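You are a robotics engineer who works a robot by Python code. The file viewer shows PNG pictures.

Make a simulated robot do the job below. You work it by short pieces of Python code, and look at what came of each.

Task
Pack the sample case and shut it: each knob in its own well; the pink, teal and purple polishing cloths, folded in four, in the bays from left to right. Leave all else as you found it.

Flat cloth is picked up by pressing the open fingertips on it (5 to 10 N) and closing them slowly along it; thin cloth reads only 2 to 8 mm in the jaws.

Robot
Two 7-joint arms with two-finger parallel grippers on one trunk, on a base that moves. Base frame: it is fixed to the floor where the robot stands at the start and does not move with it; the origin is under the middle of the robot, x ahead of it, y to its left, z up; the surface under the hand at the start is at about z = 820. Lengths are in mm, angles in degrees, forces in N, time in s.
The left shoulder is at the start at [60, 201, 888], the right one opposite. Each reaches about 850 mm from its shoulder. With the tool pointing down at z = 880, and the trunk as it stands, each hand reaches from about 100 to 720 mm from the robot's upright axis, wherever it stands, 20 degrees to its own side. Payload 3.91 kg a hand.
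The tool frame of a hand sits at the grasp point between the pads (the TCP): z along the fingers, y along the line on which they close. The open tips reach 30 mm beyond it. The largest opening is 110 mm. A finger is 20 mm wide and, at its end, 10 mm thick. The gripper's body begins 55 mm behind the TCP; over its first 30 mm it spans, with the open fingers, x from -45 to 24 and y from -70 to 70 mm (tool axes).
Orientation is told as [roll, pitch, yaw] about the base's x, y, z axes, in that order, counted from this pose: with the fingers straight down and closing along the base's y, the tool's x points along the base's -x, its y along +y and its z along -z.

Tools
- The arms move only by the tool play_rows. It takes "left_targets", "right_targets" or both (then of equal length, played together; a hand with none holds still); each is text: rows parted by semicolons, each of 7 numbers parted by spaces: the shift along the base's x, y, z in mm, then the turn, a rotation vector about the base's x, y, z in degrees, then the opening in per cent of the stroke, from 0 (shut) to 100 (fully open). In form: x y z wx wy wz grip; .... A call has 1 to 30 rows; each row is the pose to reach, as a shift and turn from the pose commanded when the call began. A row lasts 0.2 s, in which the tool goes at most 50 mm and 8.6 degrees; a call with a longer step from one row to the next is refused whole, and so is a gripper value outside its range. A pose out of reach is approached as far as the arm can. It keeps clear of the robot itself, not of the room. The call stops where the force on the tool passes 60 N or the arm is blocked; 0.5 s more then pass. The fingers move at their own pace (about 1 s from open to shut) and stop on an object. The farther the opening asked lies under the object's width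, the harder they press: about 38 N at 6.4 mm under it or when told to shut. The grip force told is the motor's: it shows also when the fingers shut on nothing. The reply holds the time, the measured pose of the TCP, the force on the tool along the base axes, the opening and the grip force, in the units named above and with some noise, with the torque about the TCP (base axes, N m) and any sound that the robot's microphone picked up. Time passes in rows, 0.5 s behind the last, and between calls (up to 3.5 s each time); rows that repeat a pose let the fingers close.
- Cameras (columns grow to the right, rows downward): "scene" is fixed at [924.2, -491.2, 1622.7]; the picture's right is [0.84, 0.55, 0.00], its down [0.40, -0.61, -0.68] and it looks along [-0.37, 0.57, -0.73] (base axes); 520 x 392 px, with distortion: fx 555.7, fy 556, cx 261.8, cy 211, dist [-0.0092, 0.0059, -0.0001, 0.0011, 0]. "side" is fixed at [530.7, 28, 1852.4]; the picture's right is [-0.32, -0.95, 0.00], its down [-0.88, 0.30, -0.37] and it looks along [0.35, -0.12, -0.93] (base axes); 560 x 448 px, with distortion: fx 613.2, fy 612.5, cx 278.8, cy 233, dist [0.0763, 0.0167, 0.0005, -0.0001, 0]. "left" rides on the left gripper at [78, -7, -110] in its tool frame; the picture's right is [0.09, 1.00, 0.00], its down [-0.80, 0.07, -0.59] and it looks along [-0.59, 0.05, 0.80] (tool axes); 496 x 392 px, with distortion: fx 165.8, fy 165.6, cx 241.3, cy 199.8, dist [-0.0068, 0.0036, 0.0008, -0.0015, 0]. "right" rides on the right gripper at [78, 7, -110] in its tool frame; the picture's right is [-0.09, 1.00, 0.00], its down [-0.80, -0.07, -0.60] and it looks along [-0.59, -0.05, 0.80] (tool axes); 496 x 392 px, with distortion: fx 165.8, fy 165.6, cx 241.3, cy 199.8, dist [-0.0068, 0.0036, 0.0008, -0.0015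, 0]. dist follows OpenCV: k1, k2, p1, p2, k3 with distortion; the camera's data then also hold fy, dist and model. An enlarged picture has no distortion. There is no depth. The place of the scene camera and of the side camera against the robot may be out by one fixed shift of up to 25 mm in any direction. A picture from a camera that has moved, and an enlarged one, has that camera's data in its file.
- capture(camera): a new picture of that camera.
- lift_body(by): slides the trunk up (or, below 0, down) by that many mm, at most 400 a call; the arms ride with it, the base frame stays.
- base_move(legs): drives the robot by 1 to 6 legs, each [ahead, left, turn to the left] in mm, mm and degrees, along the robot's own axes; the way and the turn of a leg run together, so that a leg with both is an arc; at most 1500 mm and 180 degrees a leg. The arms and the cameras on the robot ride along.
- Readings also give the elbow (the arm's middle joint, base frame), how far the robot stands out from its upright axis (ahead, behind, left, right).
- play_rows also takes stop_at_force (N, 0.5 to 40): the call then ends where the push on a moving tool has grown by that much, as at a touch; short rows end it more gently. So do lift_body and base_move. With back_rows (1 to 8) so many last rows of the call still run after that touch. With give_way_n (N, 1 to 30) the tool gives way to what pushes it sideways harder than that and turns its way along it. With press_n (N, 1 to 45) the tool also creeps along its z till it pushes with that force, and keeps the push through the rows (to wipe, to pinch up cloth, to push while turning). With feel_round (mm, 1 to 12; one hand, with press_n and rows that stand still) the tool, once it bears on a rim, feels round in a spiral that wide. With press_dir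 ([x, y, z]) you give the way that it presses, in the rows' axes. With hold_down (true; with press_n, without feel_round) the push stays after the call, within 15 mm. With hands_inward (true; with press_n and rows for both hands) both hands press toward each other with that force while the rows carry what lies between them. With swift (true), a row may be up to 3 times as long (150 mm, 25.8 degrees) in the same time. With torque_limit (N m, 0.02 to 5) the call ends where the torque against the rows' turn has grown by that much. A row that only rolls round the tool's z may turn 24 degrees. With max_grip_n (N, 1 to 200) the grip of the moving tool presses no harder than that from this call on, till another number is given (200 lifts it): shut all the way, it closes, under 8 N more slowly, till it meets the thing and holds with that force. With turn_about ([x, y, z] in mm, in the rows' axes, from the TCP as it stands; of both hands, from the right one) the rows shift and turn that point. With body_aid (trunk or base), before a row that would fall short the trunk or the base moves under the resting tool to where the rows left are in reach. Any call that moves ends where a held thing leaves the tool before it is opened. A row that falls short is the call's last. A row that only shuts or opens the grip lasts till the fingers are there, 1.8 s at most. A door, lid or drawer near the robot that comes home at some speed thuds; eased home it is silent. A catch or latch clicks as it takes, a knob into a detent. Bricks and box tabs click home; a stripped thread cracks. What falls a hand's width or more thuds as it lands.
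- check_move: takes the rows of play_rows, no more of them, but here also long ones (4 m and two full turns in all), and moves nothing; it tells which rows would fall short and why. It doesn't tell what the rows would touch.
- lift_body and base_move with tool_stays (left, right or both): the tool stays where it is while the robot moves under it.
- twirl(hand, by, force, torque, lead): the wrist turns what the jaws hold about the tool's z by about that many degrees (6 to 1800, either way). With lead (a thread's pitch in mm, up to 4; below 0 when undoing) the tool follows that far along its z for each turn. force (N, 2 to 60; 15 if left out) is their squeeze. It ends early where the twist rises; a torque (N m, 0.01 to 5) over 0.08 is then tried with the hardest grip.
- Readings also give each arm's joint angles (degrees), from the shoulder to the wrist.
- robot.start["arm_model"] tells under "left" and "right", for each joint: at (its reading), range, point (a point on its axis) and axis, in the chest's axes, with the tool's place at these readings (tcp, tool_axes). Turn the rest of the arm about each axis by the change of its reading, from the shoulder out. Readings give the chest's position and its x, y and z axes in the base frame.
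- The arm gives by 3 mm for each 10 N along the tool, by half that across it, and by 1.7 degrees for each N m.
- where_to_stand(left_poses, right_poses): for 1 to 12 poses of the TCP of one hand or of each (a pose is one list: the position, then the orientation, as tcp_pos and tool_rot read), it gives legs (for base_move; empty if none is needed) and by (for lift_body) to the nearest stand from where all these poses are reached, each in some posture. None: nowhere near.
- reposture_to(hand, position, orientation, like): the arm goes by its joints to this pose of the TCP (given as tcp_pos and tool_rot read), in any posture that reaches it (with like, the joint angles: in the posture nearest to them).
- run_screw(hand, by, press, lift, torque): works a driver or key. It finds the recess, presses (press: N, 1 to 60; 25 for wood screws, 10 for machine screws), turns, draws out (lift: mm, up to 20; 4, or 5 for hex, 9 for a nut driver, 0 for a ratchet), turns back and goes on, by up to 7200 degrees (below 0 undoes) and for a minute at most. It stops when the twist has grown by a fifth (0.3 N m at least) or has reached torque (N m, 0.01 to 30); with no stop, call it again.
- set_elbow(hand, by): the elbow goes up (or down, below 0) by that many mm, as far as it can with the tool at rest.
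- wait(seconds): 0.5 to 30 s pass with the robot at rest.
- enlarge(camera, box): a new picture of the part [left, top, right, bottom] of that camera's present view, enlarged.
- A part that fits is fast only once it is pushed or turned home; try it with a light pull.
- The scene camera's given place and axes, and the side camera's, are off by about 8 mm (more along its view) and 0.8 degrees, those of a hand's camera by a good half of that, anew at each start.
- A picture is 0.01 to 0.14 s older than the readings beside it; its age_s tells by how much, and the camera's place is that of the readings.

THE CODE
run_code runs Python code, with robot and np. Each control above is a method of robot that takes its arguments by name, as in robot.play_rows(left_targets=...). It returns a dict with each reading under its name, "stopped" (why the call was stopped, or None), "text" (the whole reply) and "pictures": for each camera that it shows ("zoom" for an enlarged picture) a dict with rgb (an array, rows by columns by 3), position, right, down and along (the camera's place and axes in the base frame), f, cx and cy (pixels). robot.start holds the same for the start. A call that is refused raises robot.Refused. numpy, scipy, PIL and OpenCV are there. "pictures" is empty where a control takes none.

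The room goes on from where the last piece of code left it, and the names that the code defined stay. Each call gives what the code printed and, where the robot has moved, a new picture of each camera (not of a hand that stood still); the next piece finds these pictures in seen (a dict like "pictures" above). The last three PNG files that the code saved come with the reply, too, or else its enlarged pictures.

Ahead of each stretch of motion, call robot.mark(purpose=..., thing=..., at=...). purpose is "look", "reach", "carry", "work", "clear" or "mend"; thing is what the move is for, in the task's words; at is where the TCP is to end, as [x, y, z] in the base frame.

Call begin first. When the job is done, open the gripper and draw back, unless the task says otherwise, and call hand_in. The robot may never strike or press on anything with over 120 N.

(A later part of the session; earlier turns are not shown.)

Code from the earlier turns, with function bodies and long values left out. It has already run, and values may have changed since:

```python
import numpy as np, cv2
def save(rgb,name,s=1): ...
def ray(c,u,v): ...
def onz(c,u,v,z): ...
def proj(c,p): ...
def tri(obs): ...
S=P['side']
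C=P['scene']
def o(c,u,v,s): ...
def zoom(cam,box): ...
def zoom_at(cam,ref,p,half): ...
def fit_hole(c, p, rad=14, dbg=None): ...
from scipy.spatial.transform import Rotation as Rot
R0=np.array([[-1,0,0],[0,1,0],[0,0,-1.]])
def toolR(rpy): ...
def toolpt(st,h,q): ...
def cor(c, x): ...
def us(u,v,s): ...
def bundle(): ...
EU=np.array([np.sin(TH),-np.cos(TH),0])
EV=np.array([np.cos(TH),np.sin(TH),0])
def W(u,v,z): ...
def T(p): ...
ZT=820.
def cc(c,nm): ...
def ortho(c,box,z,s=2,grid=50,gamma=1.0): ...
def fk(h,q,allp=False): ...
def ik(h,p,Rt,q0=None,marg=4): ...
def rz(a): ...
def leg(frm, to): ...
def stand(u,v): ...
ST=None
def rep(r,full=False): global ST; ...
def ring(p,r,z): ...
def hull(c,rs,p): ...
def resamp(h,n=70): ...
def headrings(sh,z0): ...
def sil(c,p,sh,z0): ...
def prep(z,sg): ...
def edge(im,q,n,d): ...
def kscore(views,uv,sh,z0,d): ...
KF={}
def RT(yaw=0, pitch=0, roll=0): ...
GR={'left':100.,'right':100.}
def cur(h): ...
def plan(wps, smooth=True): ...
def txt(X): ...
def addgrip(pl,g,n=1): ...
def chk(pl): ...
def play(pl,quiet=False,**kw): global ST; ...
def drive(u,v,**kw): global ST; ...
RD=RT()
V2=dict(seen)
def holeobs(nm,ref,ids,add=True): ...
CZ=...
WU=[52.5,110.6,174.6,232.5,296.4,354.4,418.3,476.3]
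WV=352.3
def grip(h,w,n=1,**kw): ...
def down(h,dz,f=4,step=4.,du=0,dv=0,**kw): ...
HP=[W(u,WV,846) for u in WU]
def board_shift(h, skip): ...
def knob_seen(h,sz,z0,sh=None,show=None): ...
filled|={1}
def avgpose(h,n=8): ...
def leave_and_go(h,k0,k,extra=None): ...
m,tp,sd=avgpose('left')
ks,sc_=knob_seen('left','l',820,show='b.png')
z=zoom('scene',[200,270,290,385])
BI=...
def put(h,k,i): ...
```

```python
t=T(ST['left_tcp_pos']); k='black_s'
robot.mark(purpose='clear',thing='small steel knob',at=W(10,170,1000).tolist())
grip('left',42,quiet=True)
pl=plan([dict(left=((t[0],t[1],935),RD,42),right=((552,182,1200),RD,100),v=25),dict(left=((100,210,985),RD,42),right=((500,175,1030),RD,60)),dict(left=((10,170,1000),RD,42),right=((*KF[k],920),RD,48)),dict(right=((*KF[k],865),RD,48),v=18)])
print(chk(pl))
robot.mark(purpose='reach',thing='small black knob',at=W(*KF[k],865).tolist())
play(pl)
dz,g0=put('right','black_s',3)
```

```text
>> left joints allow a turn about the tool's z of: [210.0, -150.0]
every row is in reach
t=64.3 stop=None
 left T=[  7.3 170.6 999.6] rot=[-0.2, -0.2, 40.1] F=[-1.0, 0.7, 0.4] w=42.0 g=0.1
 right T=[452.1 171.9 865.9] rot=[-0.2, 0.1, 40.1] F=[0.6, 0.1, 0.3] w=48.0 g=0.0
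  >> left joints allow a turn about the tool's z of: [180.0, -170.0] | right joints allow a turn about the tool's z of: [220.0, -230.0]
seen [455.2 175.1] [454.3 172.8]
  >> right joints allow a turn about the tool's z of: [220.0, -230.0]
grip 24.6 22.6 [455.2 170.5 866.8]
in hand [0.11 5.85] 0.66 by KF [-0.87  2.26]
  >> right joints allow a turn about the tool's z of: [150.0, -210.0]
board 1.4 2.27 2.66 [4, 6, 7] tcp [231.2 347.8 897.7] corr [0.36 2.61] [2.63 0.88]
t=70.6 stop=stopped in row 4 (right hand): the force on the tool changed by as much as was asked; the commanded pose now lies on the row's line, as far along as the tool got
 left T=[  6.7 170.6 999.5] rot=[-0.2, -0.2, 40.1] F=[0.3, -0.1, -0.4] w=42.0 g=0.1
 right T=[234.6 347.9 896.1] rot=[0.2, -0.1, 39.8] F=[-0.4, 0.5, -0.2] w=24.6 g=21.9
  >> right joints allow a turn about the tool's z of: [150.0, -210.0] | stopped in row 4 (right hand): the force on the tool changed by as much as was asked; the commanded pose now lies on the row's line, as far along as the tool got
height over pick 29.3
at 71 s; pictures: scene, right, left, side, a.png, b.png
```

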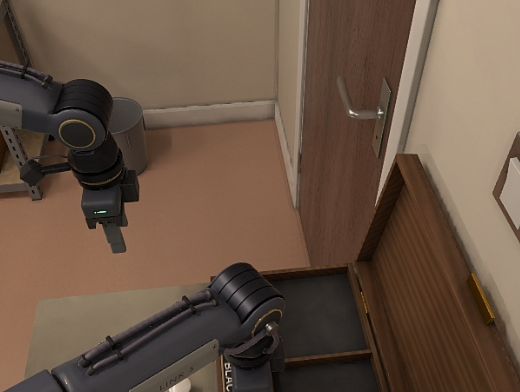

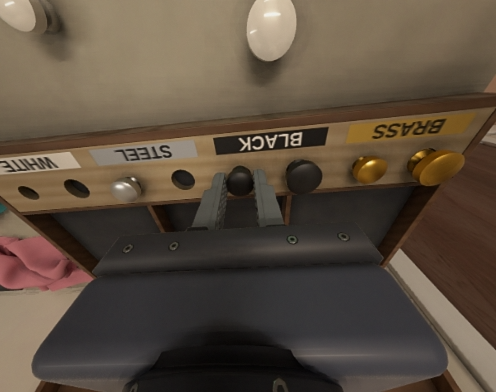

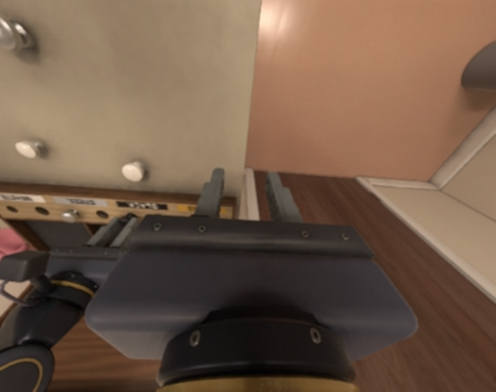

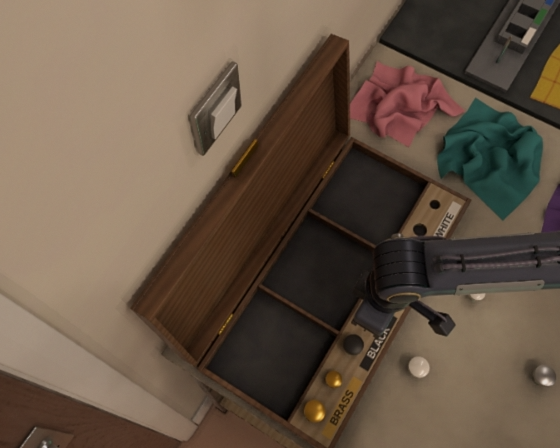

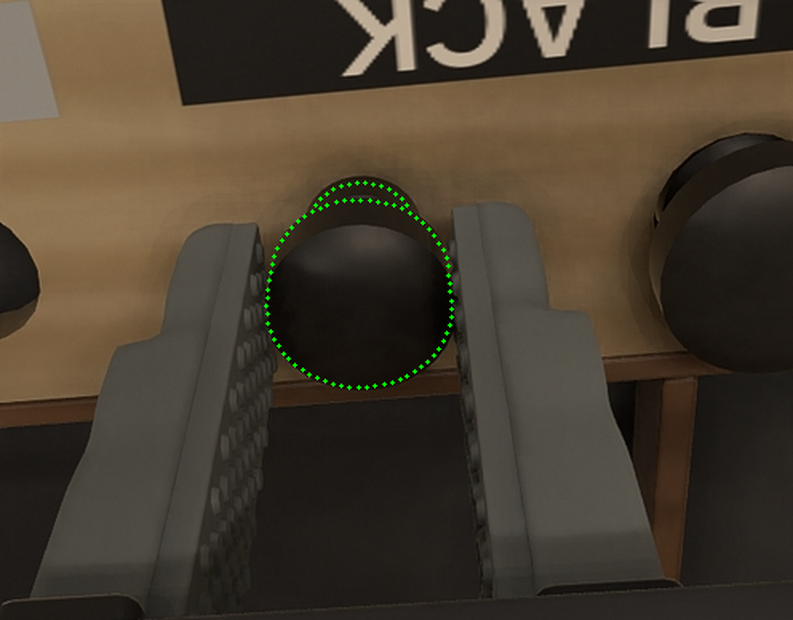

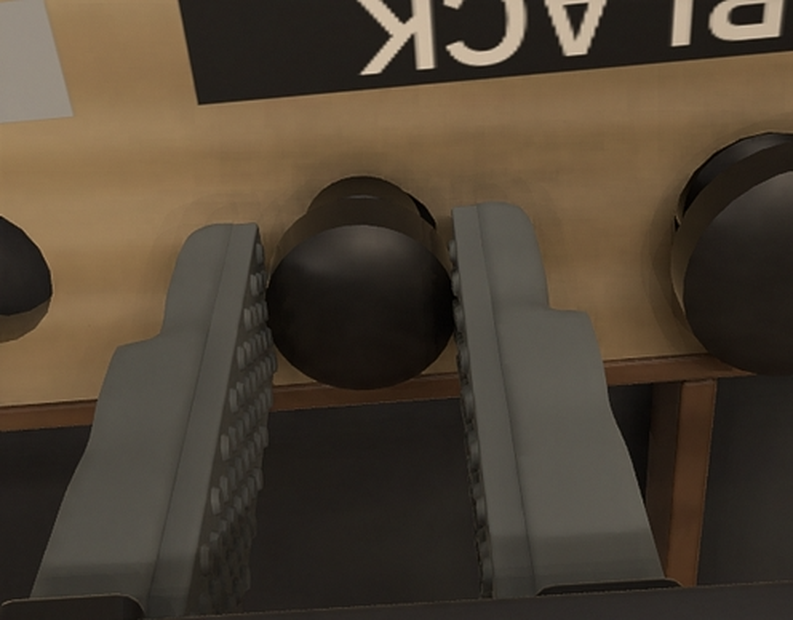

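```python
BI['right','s']=np.array([0,1.2]); BI['right','l']=np.array([0,0.9])
def retry(h,k,i,g0):
    sz=k[-1]
    bs,ids=board_shift(h,filled|{i}); t=T(ST[h+'_tcp_pos'])
    ks,sc_=knob_seen(h,sz,820+t[2]-g0[2]); e=T(HP[i]+bs)[:2]-(ks-BI[h,sz]); print('corr',e.round(2),bs[2].round(2),ids)
    e=np.clip(e,-3.5,3.5); d=EU*e[0]+EV*e[1]
    X=[[d[0],d[1],0.5,0,0,0,0]]+[[d[0],d[1],-2.5*(j+1),0,0,0,0] for j in range(7)]
    play({h:np.array(X,float)},stop_at_force=5,quiet=True)
    dz=ST[h+'_tcp_pos'][2]-g0[2]; print('height over pick',round(dz,1))
    z=zoom(h,[190,140,300,230]); save(z['rgb'],'b.png',1.6)
    if dz<23.5: filled.add(i)
    return dz
dz=retry('right','black_s',3,g0)
```

```text
corr [-2.18  4.3 ] 1.52 [4, 6, 7]
t=72.6 stop=stopped in row 7 (right hand): the force on the tool changed by as much as was asked; the commanded pose now lies on the row's line, as far along as the tool got
 left T=[  6.1 170.1 998.8] rot=[-0.2, -0.2, 40.1] F=[-0.9, -0.3, 0.6] w=42.0 g=0.1
 right T=[232.4 350.4 887.6] rot=[0.1, -0.1, 39.8] F=[0.1, 0.1, 0.2] w=24.6 g=22.4
  >> right joints allow a turn about the tool's z of: [150.0, -210.0] | stopped in row 7 (right hand): the force on the tool changed by as much as was asked; the commanded pose now lies on the row's line, as far along as the tool got
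height over pick 20.8
at 73 s; pictures: scene, right, side, b.png
```

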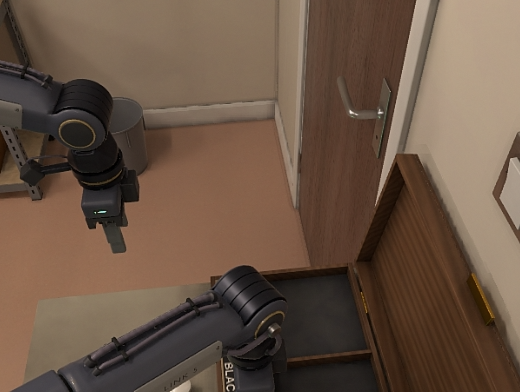

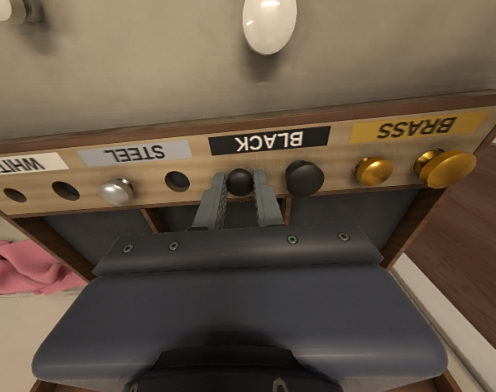

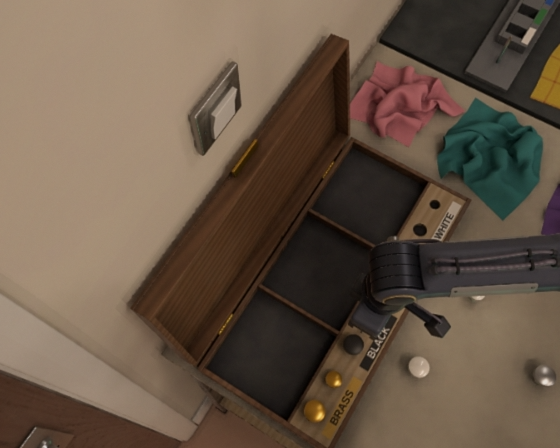

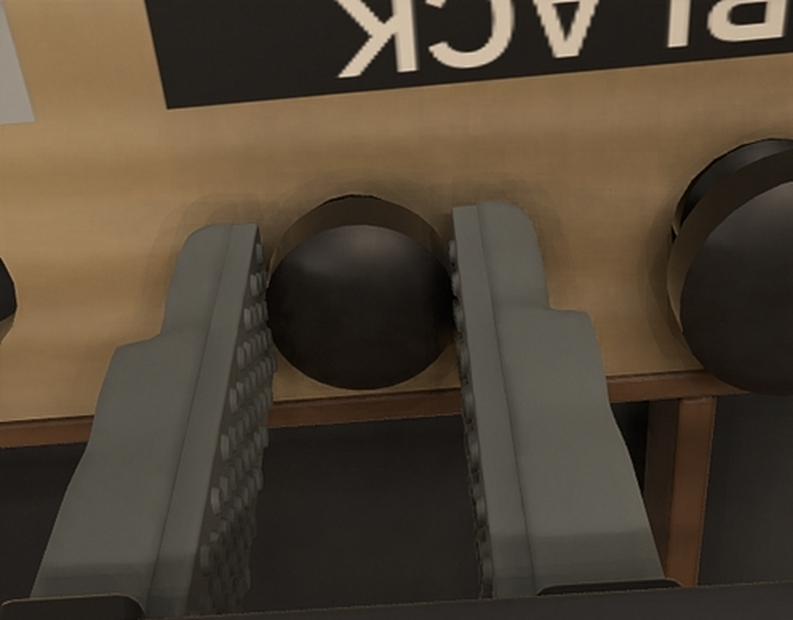

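```python
bs,ids=board_shift('right',filled); t=T(ST['right_tcp_pos'])
ks,sc_=knob_seen('right','s',820+t[2]-g0[2]); b=ks-T(HP[3]+bs)[:2]; print('bias',b.round(2),bs.round(2))
BI['right','s']=b*0.8; BI['right','l']=b*0.8+[0,-0.4]
def put(h,k,i):
    sz=k[-1]; nm=('large ' if sz=='l' else 'small ')+k[:-2]+' knob'
    ks,sc_=knob_seen(h,sz,820); du=(ks[0]+KF[k][0])/2-T(ST[h+'_tcp_pos'])[0]; d=EU*du*0.7
    print('seen',ks.round(1),KF[k].round(1))
    assert abs(du)<4
    play({h:np.array([[d[0],d[1],0,0,0,0,GR[h]],[d[0],d[1],0,0,0,0,0]] if abs(du)>1.0 else [[0,0,0,0,0,0,0]],float)},max_grip_n=25,quiet=True)
    g0=T(ST[h+'_tcp_pos']); print('grip',ST[h+'_gripper_width'],ST[h+'_grip_force'],g0.round(1))
    assert abs(ST[h+'_gripper_width']-(31.6 if sz=='l' else 24.6))<2.5
    off=np.array([0,KF[k][1]-g0[1]]); print('by KF',off.round(2))
    tu,tv=WU[i]-off[0],WV-off[1]
    robot.mark(purpose='carry',thing=nm,at=W(tu,tv,g0[2]+19).tolist())
    play(plan([dict(**{h:((g0[0],g0[1],g0[2]+76),RD,None)},v=32),dict(**{h:((tu,tv,g0[2]+76),RD,None)}),dict(**{h:((tu,tv,g0[2]+35),RD,None)},v=18)]),quiet=True)
    t=T(ST[h+'_tcp_pos']); e3=np.array([tu,tv])-t[:2]; e=e3
    bs,ids=board_shift(h,filled|{i})
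    ks,sc_=knob_seen(h,sz,820+t[2]-g0[2],show='a.png')
    if ids:
        e1=T(HP[i]+bs)[:2]-(ks-BI[h,sz]); print('board',bs.round(2),ids,'tcp',t.round(1),'corr',e1.round(2),e3.round(2))
        if np.abs(e1-e3).max()<2.5: e=0.6*e1+0.4*e3
    e=np.clip(e,-2.5,2.5); d=EU*e[0]+EV*e[1]
    X=[[d[0],d[1],-1.5,0,0,0,0]]+[[d[0],d[1],-1.5-3*(j+1),0,0,0,0] for j in range(7)]
    play({h:np.array(X,float)},stop_at_force=5,quiet=True)
    dz=ST[h+'_tcp_pos'][2]-g0[2]; print('height over pick',round(dz,1))
    z=zoom(h,[190,140,300,230]); save(z['rgb'],'b.png',1.6)
    if dz<23.5: filled.add(i)
    return dz,g0
leave_and_go('right','black_s','steel_l')
dz,g0=put('right','steel_l',4)
```

```text
bias [-0.41 -0.39] [2.78 1.48 2.1 ]
  >> right joints allow a turn about the tool's z of: [150.0, -210.0]
t=76.8 stop=None
 left T=[  6.4 169.9 998.9] rot=[-0.2, -0.2, 40.1] F=[0.5, -0.3, 0.6] w=42.0 g=0.1
 right T=[296.8  71.8 868.6] rot=[0.1, 0.2, 39.8] F=[0.5, -0.2, -0.4] w=53.8 g=0.0
  >> right joints allow a turn about the tool's z of: [190.0, -260.0]
seen [300.   73.1] [298.6  71.2]
  >> right joints allow a turn about the tool's z of: [190.0, -260.0]
grip 32.0 21.9 [298.9  72.  868.3]
by KF [ 0.   -0.83]
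  >> right joints allow a turn about the tool's z of: [160.0, -210.0]
board [ 1.67  2.01 -0.46] [6, 7] tcp [297.  351.7 903.5] corr [-1.27  1.91] [-0.58  1.44]
t=83.3 stop=stopped in row 5 (right hand): the force on the tool changed by as much as was asked; the commanded pose now lies on the row's line, as far along as the tool got
 left T=[  6.4 169.9 998.9] rot=[-0.2, -0.2, 40.1] F=[-0.3, 1.1, -1.1] w=42.0 g=0.0
 right T=[295.6 355.5 894.1] rot=[0.4, 0.1, 40.2] F=[-2.0, -1.3, -1.9] w=32.0 g=22.4
  >> right joints allow a turn about the tool's z of: [160.0, -210.0] | stopped in row 5 (right hand): the force on the tool changed by as much as was asked; the commanded pose now lies on the row's line, as far along as the tool got
height over pick 25.8
at 83 s; pictures: scene, right, side, a.png, b.png
```

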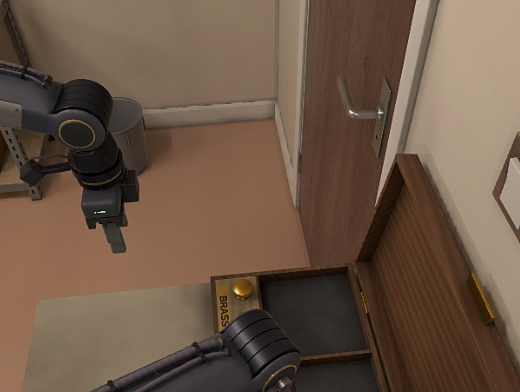

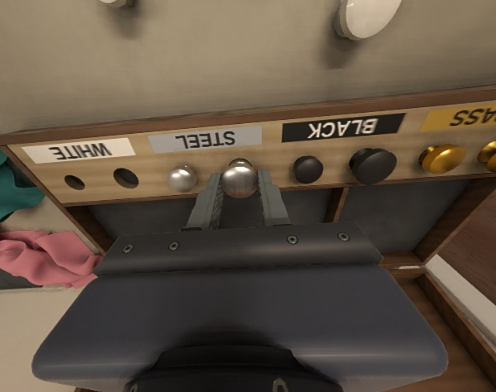

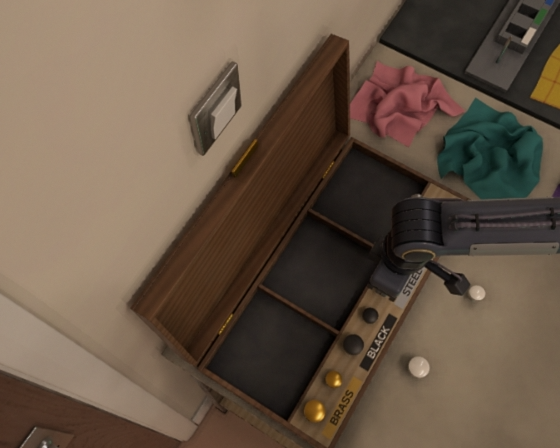

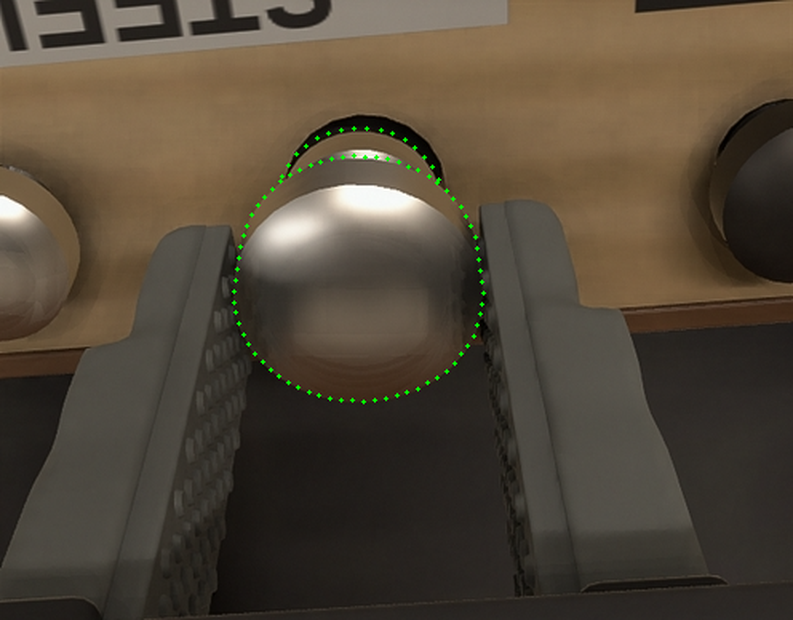

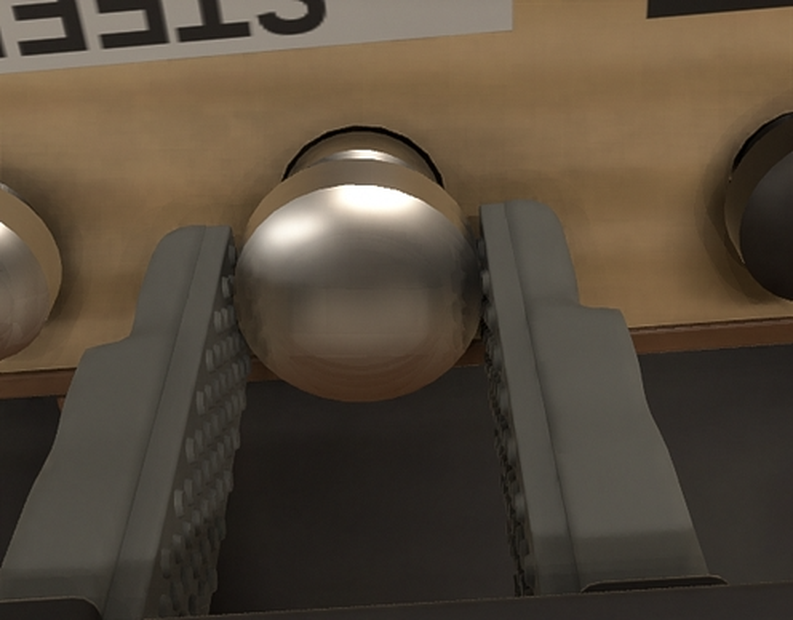

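```python
def nudge(h,i,g0,du,dv):
    d=EU*du+EV*dv
    X=[[d[0],d[1],0,0,0,0,0]]+[[d[0],d[1],-2.5*(j+1),0,0,0,0] for j in range(7)]
    play({h:np.array(X,float)},stop_at_force=5,quiet=True)
    dz=ST[h+'_tcp_pos'][2]-g0[2]; print('height over pick',round(dz,1))
    z=zoom(h,[190,140,300,230]); save(z['rgb'],'b.png',1.6)
    if dz<23.5: filled.add(i)
    return dz
dz=nudge('right',4,g0,0,-1.2)
if dz<23:
    BI['right','l']=BI['right','l']+[0,-0.6]
    leave_and_go('right','steel_l','white_l')
    dz,g0=put('right','white_l',6)
```

```text
t=85.2 stop=stopped in row 7 (right hand): the force on the tool changed by as much as was asked; the commanded pose now lies on the row's line, as far along as the tool got
 left T=[  6.3 170.  998.8] rot=[-0.2, -0.2, 40.1] F=[-0.2, 0.4, -0.5] w=42.0 g=0.0
 right T=[295.8 355.1 887.4] rot=[0.3, -0.3, 40.3] F=[0.0, 0.1, 0.5] w=32.0 g=21.4
  >> right joints allow a turn about the tool's z of: [160.0, -210.0] | stopped in row 7 (right hand): the force on the tool changed by as much as was asked; the commanded pose now lies on the row's line, as far along as the tool got
height over pick 19.1
  >> right joints allow a turn about the tool's z of: [160.0, -210.0]
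t=88.4 stop=None
 left T=[  6.1 169.9 998.8] rot=[-0.2, -0.2, 40.1] F=[0.2, -0.7, 0.1] w=42.0 g=0.0
 right T=[203.1 244.5 869.6] rot=[0.0, 0.1, 39.6] F=[0.0, 0.1, 0.9] w=54.2 g=0.0
  >> right joints allow a turn about the tool's z of: [170.0, -240.0]
seen [205.  246.6] [202.9 245. ]
  >> right joints allow a turn about the tool's z of: [170.0, -240.0]
grip 31.7 22.4 [203.6 244.9 869.7]
by KF [0.   0.08]
  >> right joints allow a turn about the tool's z of: [180.0, -200.0]
board [0.94 0.9  2.02] [7] tcp [417.8 351.  904.2] corr [-0.54 -1.62] [0.51 1.24]
t=95.0 stop=stopped in row 8 (right hand): the force on the tool changed by as much as was asked; the commanded pose now lies on the row's line, as far along as the tool got
 left T=[  6.7 170.  998.9] rot=[-0.2, -0.2, 40.1] F=[0.7, 0.7, 0.9] w=42.0 g=0.1
 right T=[418.7 351.9 889.8] rot=[0.1, -0.1, 39.5] F=[0.2, 0.1, 0.4] w=31.6 g=22.1
  >> right joints allow a turn about the tool's z of: [180.0, -200.0] | stopped in row 8 (right hand): the force on the tool changed by as much as was asked; the commanded pose now lies on the row's line, as far along as the tool got
height over pick 20.1
at 95 s; pictures: scene, right, side, a.png, b.png
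```

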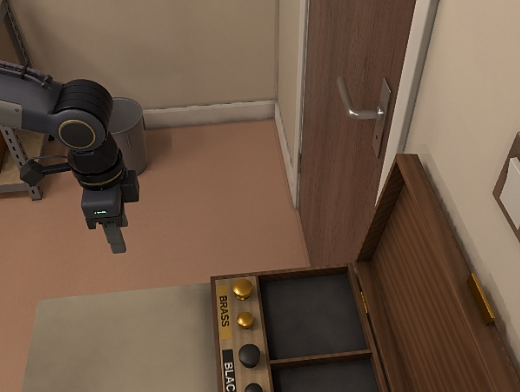

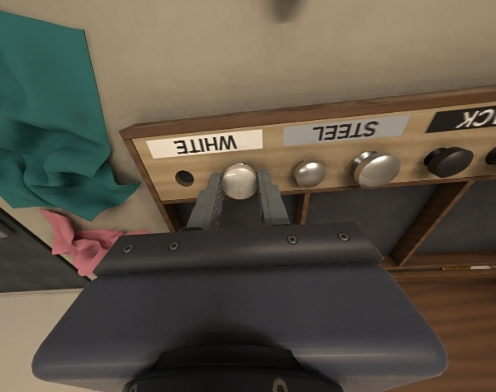

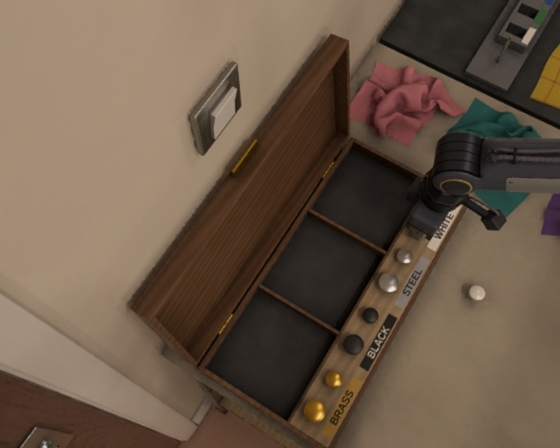

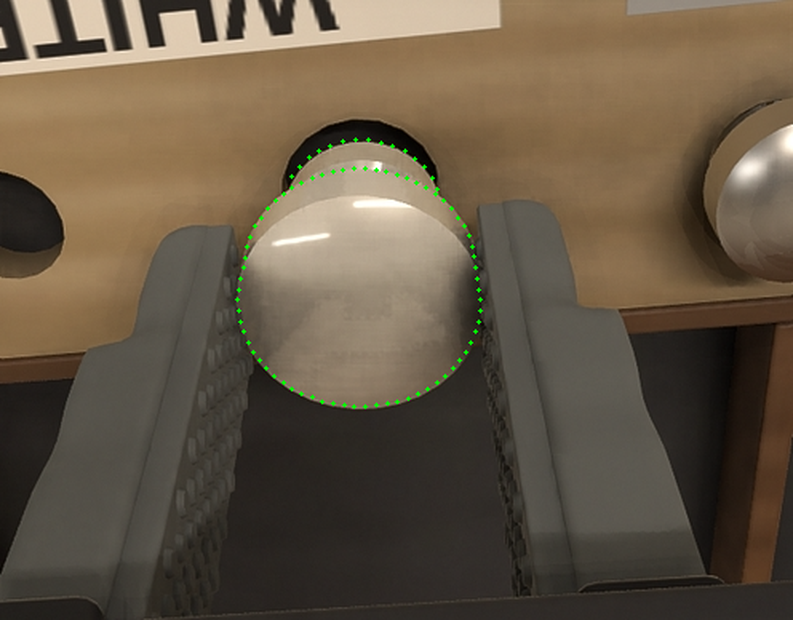

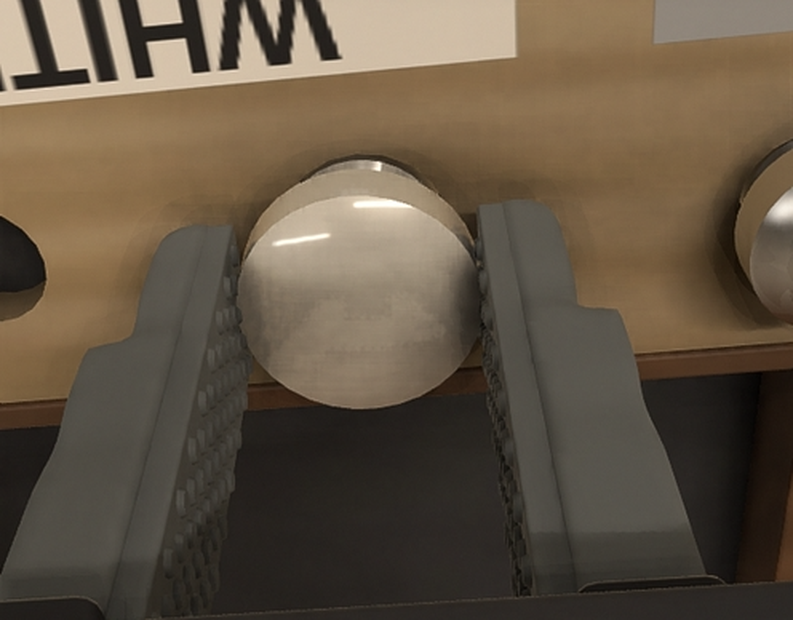

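```python
CZ['R3']=robot.capture(camera='right')['pictures']['right']
leave_and_go('right','white_l','white_s')
dz,g0=put('right','white_s',7)
```

```text
>> right joints allow a turn about the tool's z of: [180.0, -200.0]
t=98.2 stop=None
 left T=[  6.6 169.9 998.9] rot=[-0.2, -0.2, 40.1] F=[0.0, -0.1, -0.6] w=42.0 g=0.0
 right T=[368.  216.9 865.4] rot=[0.1, 0.1, 40.2] F=[0.3, 0.0, 0.0] w=47.7 g=0.0
  >> right joints allow a turn about the tool's z of: [200.0, -230.0]
seen [369.8 221.4] [367.9 218.1]
  >> right joints allow a turn about the tool's z of: [200.0, -230.0]
grip 24.6 22.1 [367.6 217.1 865.4]
by KF [0.   0.96]
  >> right joints allow a turn about the tool's z of: [190.0, -200.0]
t=104.3 stop=stopped in row 8 (right hand): the force on the tool changed by as much as was asked; the commanded pose now lies on the row's line, as far along as the tool got
 left T=[   7.2  170.5 1000.8] rot=[-0.2, -0.2, 40.1] F=[-0.8, 0.7, -0.5] w=42.0 g=0.0
 right T=[474.8 351.6 885.7] rot=[-0.2, -0.1, 40.0] F=[1.0, -0.8, 0.8] w=24.6 g=22.0
  >> right joints allow a turn about the tool's z of: [190.0, -200.0] | stopped in row 8 (right hand): the force on the tool changed by as much as was asked; the commanded pose now lies on the row's line, as far along as the tool got
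height over pick 20.3
at 104 s; pictures: scene, right, side, a.png, b.png
```

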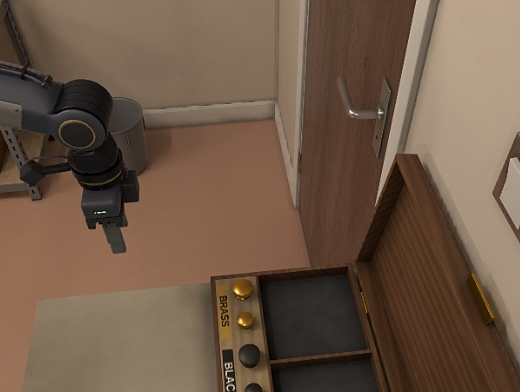

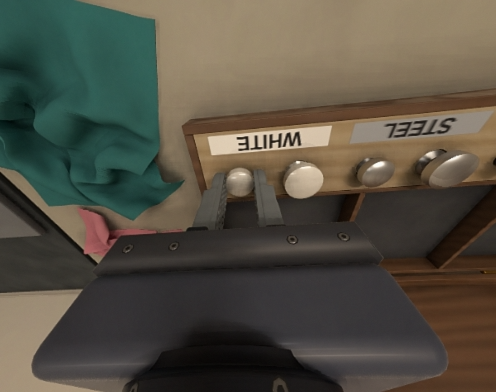

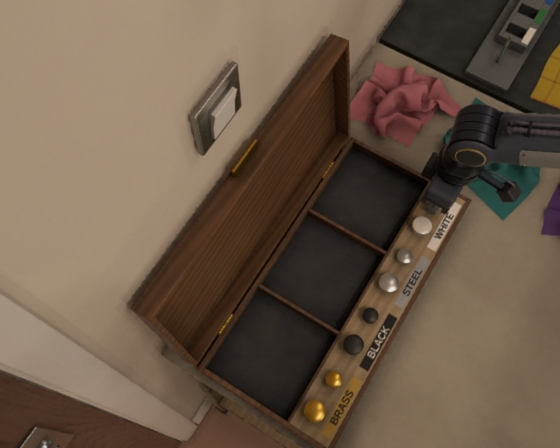

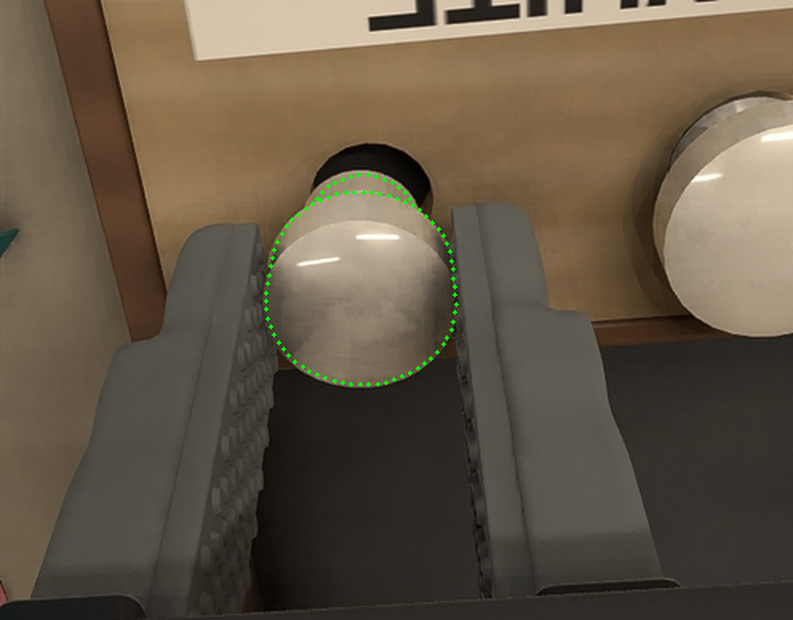

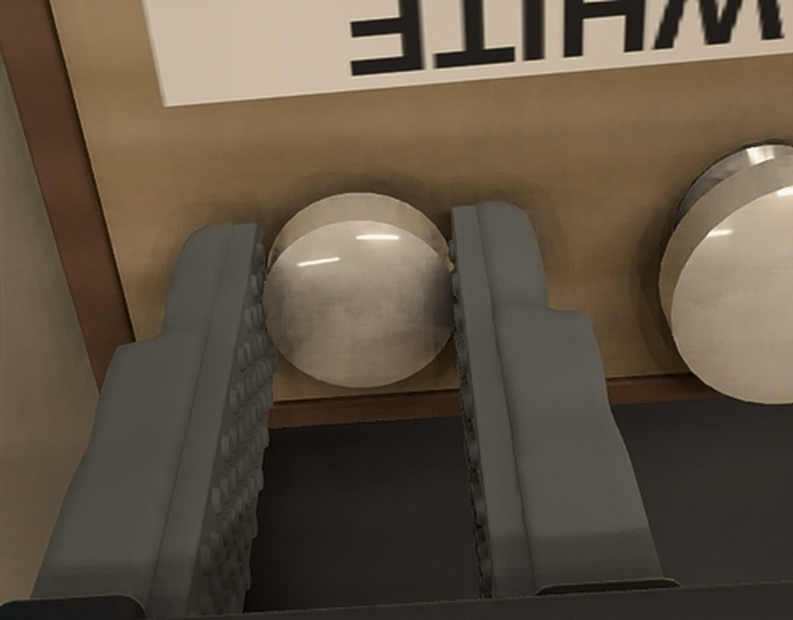

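```python
a=ortho(cc(CZ['pinkS'],'side'),(530,770,370,630),ZT,3,50,0.8); b=ortho(cc(CZ['pinkR'],'right'),(530,770,370,630),ZT,3,50,0.8)
save(np.hstack([a,b]),'a.png')
a=ortho(cc(CZ['tealS'],'side'),(510,770,190,440),ZT,2.8,50,0.7); b=ortho(cc(CZ['tealR'],'right'),(510,770,190,440),ZT,2.8,50,0.7)
save(np.hstack([a,b]),'b.png')
Sc=cc(S,'side');Cc=cc(C,'scene');R2=cc(V2['right'],'right');L2=cc(V2['left'],'left')
def tt(*a): p,e=tri(list(a)); return T(p).round(1),e
print('lid top-left inner',tt(o(Sc,337,700,2.2),o(Cc,951,370,2.4)))
print('lid top-left outer',tt(o(Sc,290,677,2.2),o(Cc,1001,370,2.4)))
print('lid top-right inner',tt(o(Sc,767,92,2.2),(L2,94,270)))
print('lid left R', tt(o(Cc,951,370,2.4),(R2,453,276)))
print('tab a',tt(o(Sc,512,384,2.2),o(Cc,1133,657,2.4)))
save(ortho(Sc,(-20,560,280,600),846,2.4,50,0.6),'c.png')
```

```text
lid top-left inner (array([  14. ,  582. , 1102.4]), [0.4, 0.4])
lid top-left outer (array([  11.4,  614.5, 1096.8]), [0.3, 0.3])
lid top-right inner (array([ 516.1,  586.4, 1095.2]), [1.0, 1.0])
lid left R (array([  11.9,  585.6, 1097.4]), [2.7, 2.7])
tab a (array([ 231.8,  607.9, 1109.5]), [1.4, 1.4])
at 104 s; pictures: a.png, b.png, c.png
```

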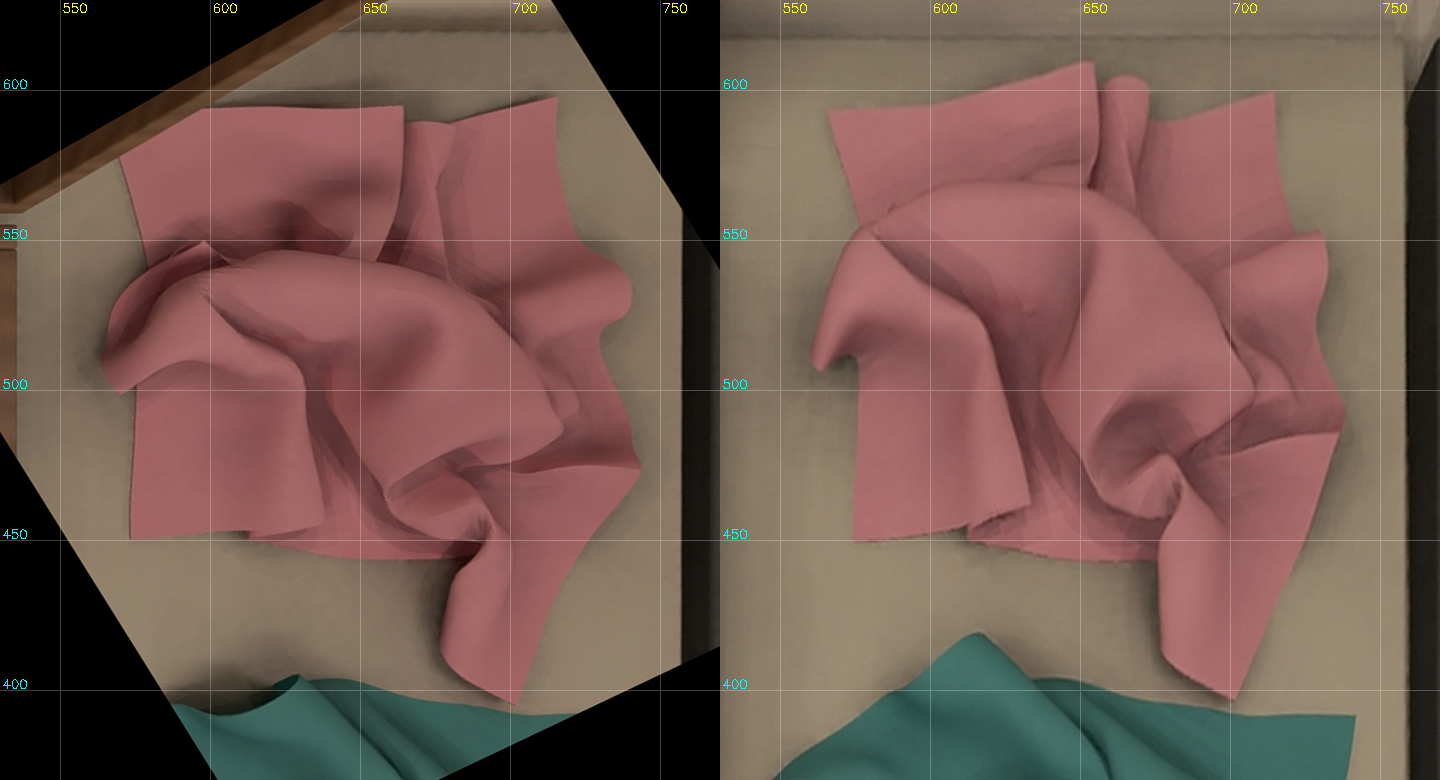

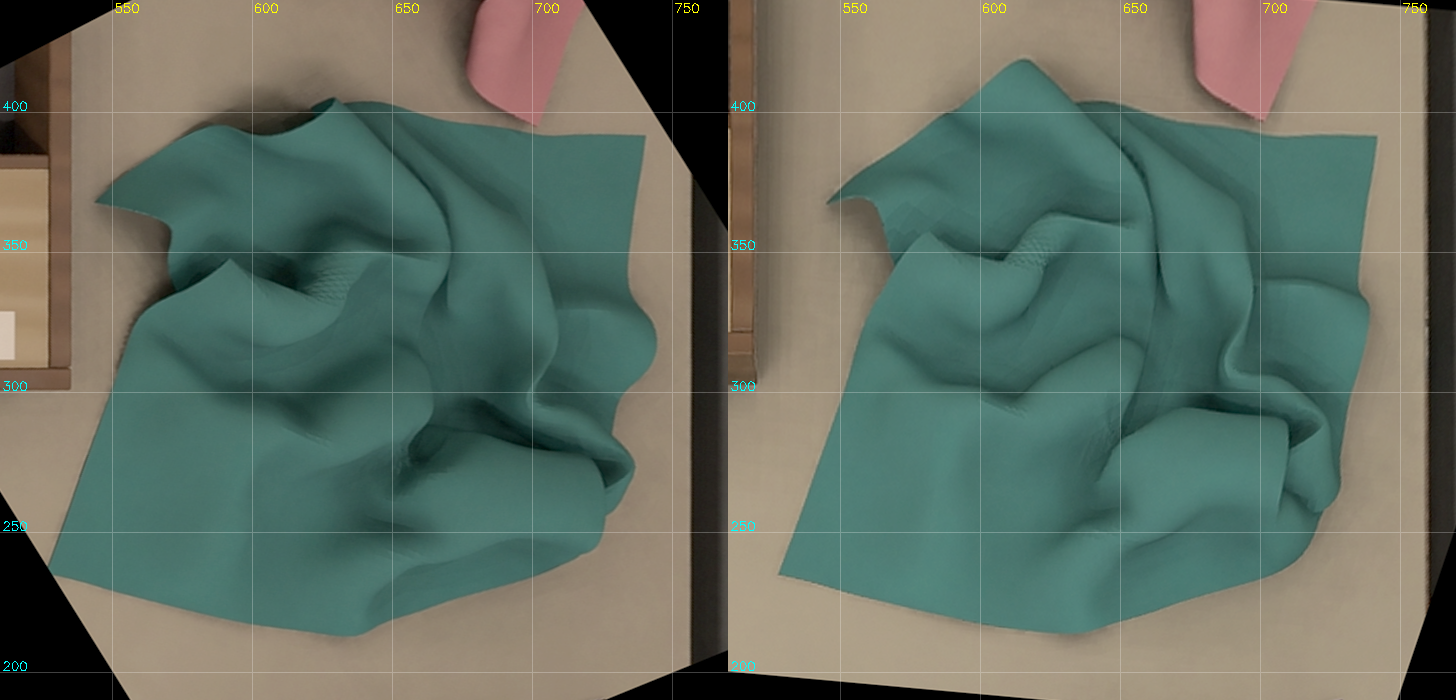

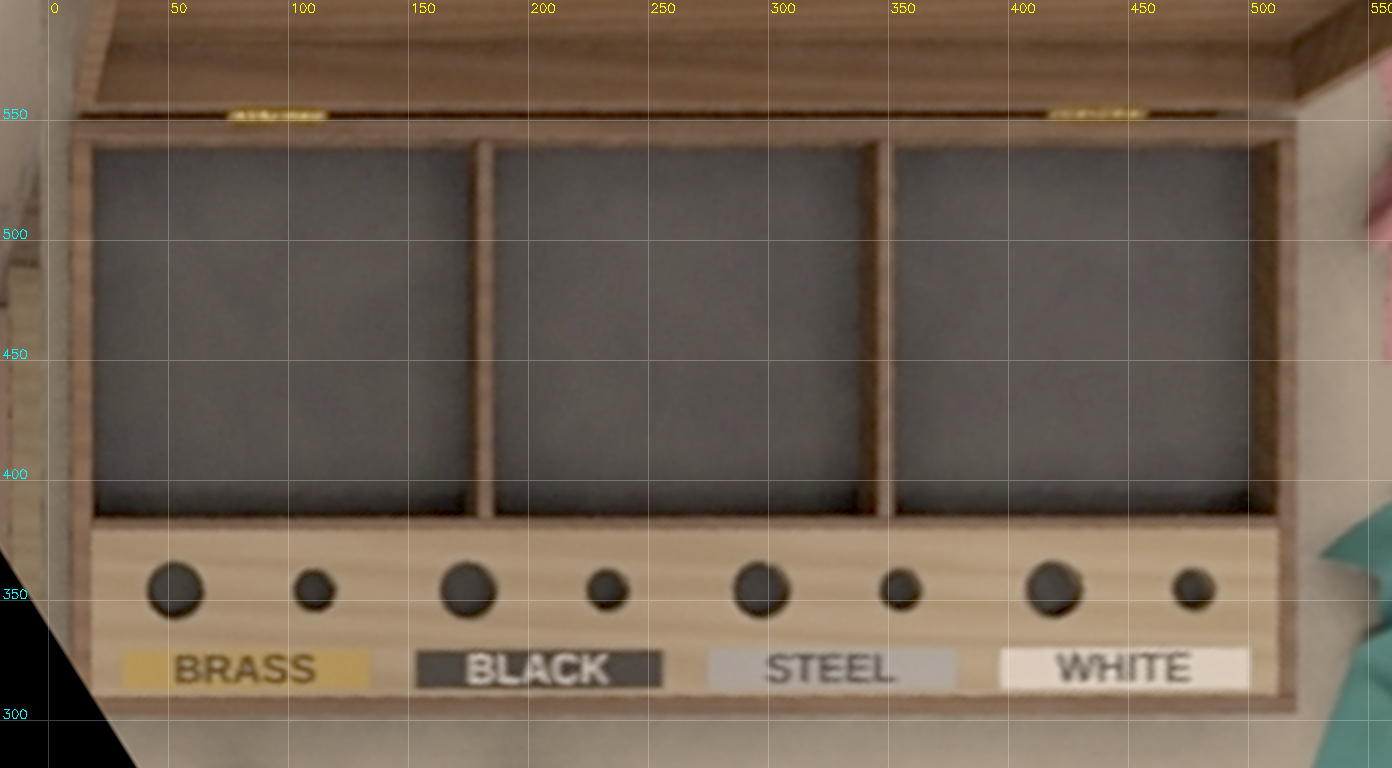

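```python
save(ortho(cc(CZ['purR'],'right'),(510,770,0,220),ZT,4,50,0.65),'a.png')
def HR(h,th=0,lean=0,pitch=0):
    # hands side by side along an edge at angle th (from u, anticlockwise); jaws close across the edge; cameras outward; lean = wrist outward
    s=-1 if h=='left' else 1
    return rz(th)@Rot.from_rotvec(EU*np.radians(pitch)).as_matrix()@Rot.from_rotvec(EV*np.radians(s*lean)).as_matrix()@RT(s*90)
print('left lean',(HR('left',0,10)[:,2]@EU).round(2),'camera side',(HR('left')[:,0]@EU).round(2))
def tip2tcp(p,Rm): return T(W(*p)-Rm[:,2]*30)
def pose(h,tip,Rm,g=None): return (tuple(tip2tcp(tip,Rm)),Rm,g)
def rpy(Rm): return Rot.from_matrix(Rm@R0.T).as_euler('xyz',degrees=True)
# test as if the base had moved 142 to the right and 8 ahead
sh=np.array([-142,-8,0])
def sp(h,tip,Rm,g=None): return pose(h,np.array(tip)+sh,Rm,g)
def pair(c,th,half,z,lean=0,pitch=0,g=None,f=pose):
    e=np.array([np.cos(np.radians(th)),np.sin(np.radians(th))])
    return dict(left=f('left',(*(np.array(c)-e*half),z),HR('left',th,lean,pitch),g),right=f('right',(*(np.array(c)+e*half),z),HR('right',th,lean,pitch),g))
w0=[dict(right=((475,352,940),RD,42))]
for name,wp in {'pick':[pair((632,155),6,82,950,f=sp),pair((632,155),6,82,820,f=sp),pair((632,155),6,105,1080,f=sp),pair((372,202),-45,105,1060,f=sp),pair((288,118),-45,105,910,f=sp),pair((360,190),-45,105,822,f=sp)],
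  'second10':[pair((400,92),45,50,950,10,f=sp),pair((400,92),45,50,820,10,f=sp),pair((400,160),20,50,1090,10,f=sp),pair((432,400),0,50,1060,10,20,f=sp),pair((432,520),0,50,920,10,35,f=sp),pair((432,424),0,50,828,10,0,f=sp)],
  'second18':[pair((400,92),45,50,950,18,f=sp),pair((400,92),45,50,820,18,f=sp),pair((400,160),20,50,1090,18,f=sp),pair((432,400),0,50,1060,18,20,f=sp),pair((432,520),0,50,920,18,35,f=sp),pair((432,424),0,50,828,18,0,f=sp)]}.items():
    pl=plan(w0+wp); print(name,len(pl['left']),chk(pl))
```

```text
left lean 0.17 camera side -1.0
pick 41 every row is in reach
second10 47 every row is in reach
second18 47 every row is in reach
at 104 s; pictures: scene, side, a.png
```

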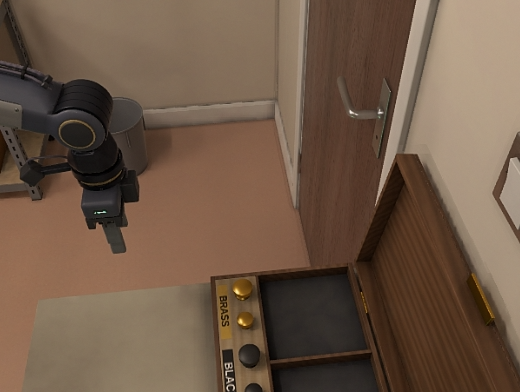

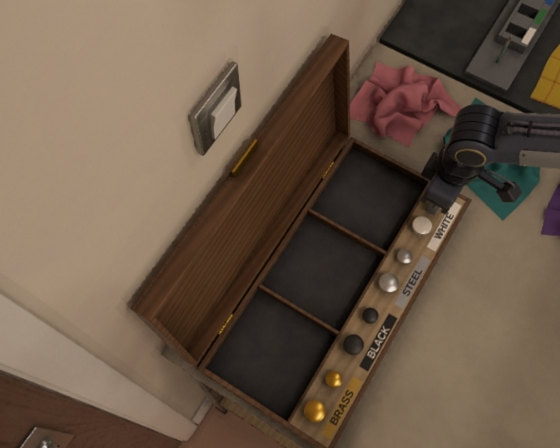

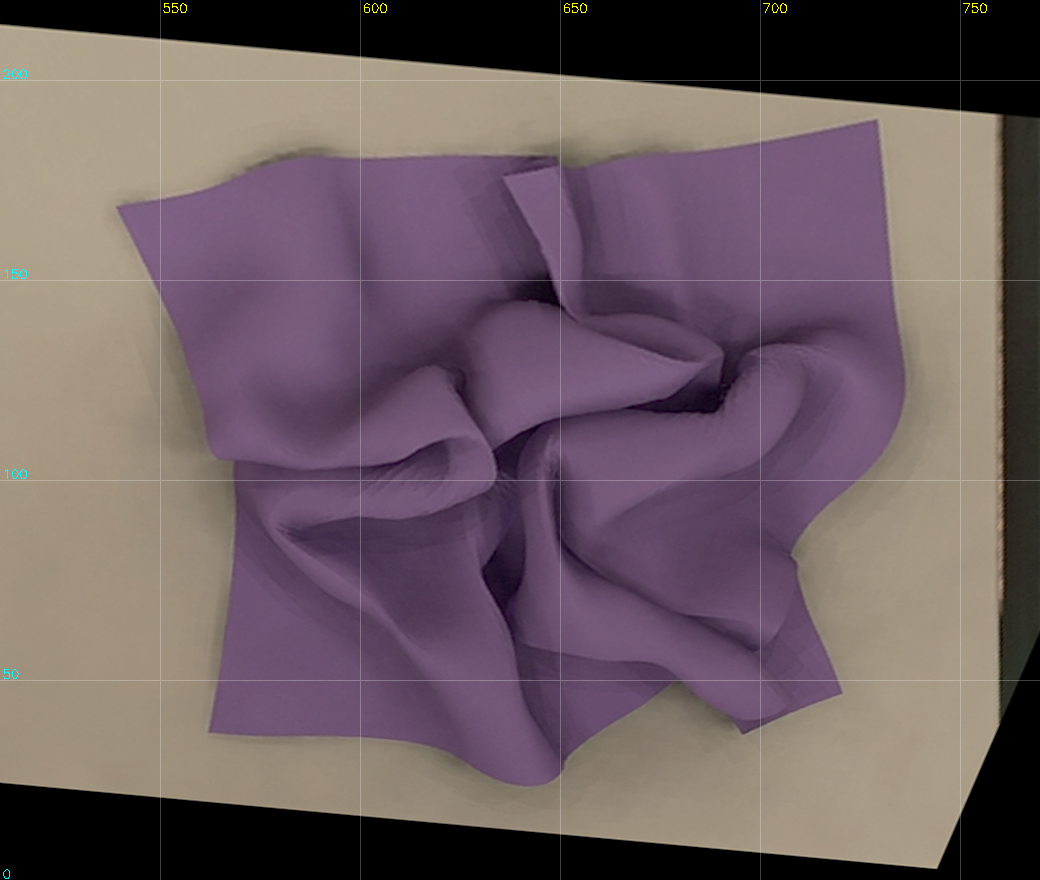

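```python
robot.mark(purpose='clear',thing='small white knob',at=W(475,352,940).tolist())
grip('right',42,quiet=True)
PL,PR=np.array([557,150.]),np.array([717.3,164.6]); RL,RR=HR('left',18),HR('right',7)
robot.mark(purpose='reach',thing='purple cloth',at=W(*PR,850).tolist())
pl=plan([dict(right=((475,352,935),RD,42),left=((60,165,1000),RT(-12),40),v=28),dict(left=sp('left',(*PL,905),RL,32),right=sp('right',(*PR,905),RR,32))])
print(chk(pl)); play(pl)
drive(432,-250)
def look(box,z=ZT,s=3,cams=('left','right','side'),name='a.png',gamma=0.7,grid=50):
    ims=[]; global LK
    for nm in cams:
        full=cc(robot.capture(camera=nm)['pictures'][nm],nm); u0,u1,v0,v1=box
        q=proj(full,[W(u,v,z) for u in (u0,u1) for v in (v0,v1)]); H,Wd=full['rgb'].shape[:2]
        b=[max(0,q[:,0].min()-3),max(0,q[:,1].min()-3),min(Wd,q[:,0].max()+3),min(H,q[:,1].max()+3)]
        c=full
        if b[2]-b[0]>20 and b[3]-b[1]>20 and max((b[2]-b[0])/Wd,(b[3]-b[1])/H)<0.8: c=cc(zoom(nm,b),nm)
        LK[nm]=c; ims.append(ortho(c,box,z,s,grid,gamma))
    save(np.hstack(ims),name); return ims
LK={}
look((510,770,0,240),cams=('left','right'),s=2.8);
```

```text
>> right joints allow a turn about the tool's z of: [190.0, -200.0]
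every row is in reach
t=110.2 stop=None
 left T=[415.4 141.4 933.4] rot=[0.3, 0.2, -31.8] F=[0.1, 1.0, 0.7] w=31.9 g=0.2
 right T=[573.8 156.3 935.6] rot=[0.2, -0.3, 136.7] F=[0.1, -0.6, -0.2] w=32.7 g=0.0
  >> left joints allow a turn about the tool's z of: [180.0, -240.0] | right joints allow a turn about the tool's z of: [270.0, -90.0]
t=111.9 stop=None
 left T=[556.  152.1 933.4] rot=[0.1, 0.0, -31.8] F=[0.0, 0.4, 0.9] w=31.9 g=0.1
 right T=[716.  164.1 935.4] rot=[0.1, -0.2, 136.8] F=[0.6, 0.1, -0.5] w=32.7 g=0.0
 base [ 429. -253.    0.] 40.1
at 112 s; pictures: scene, right, left, side, a.png
```

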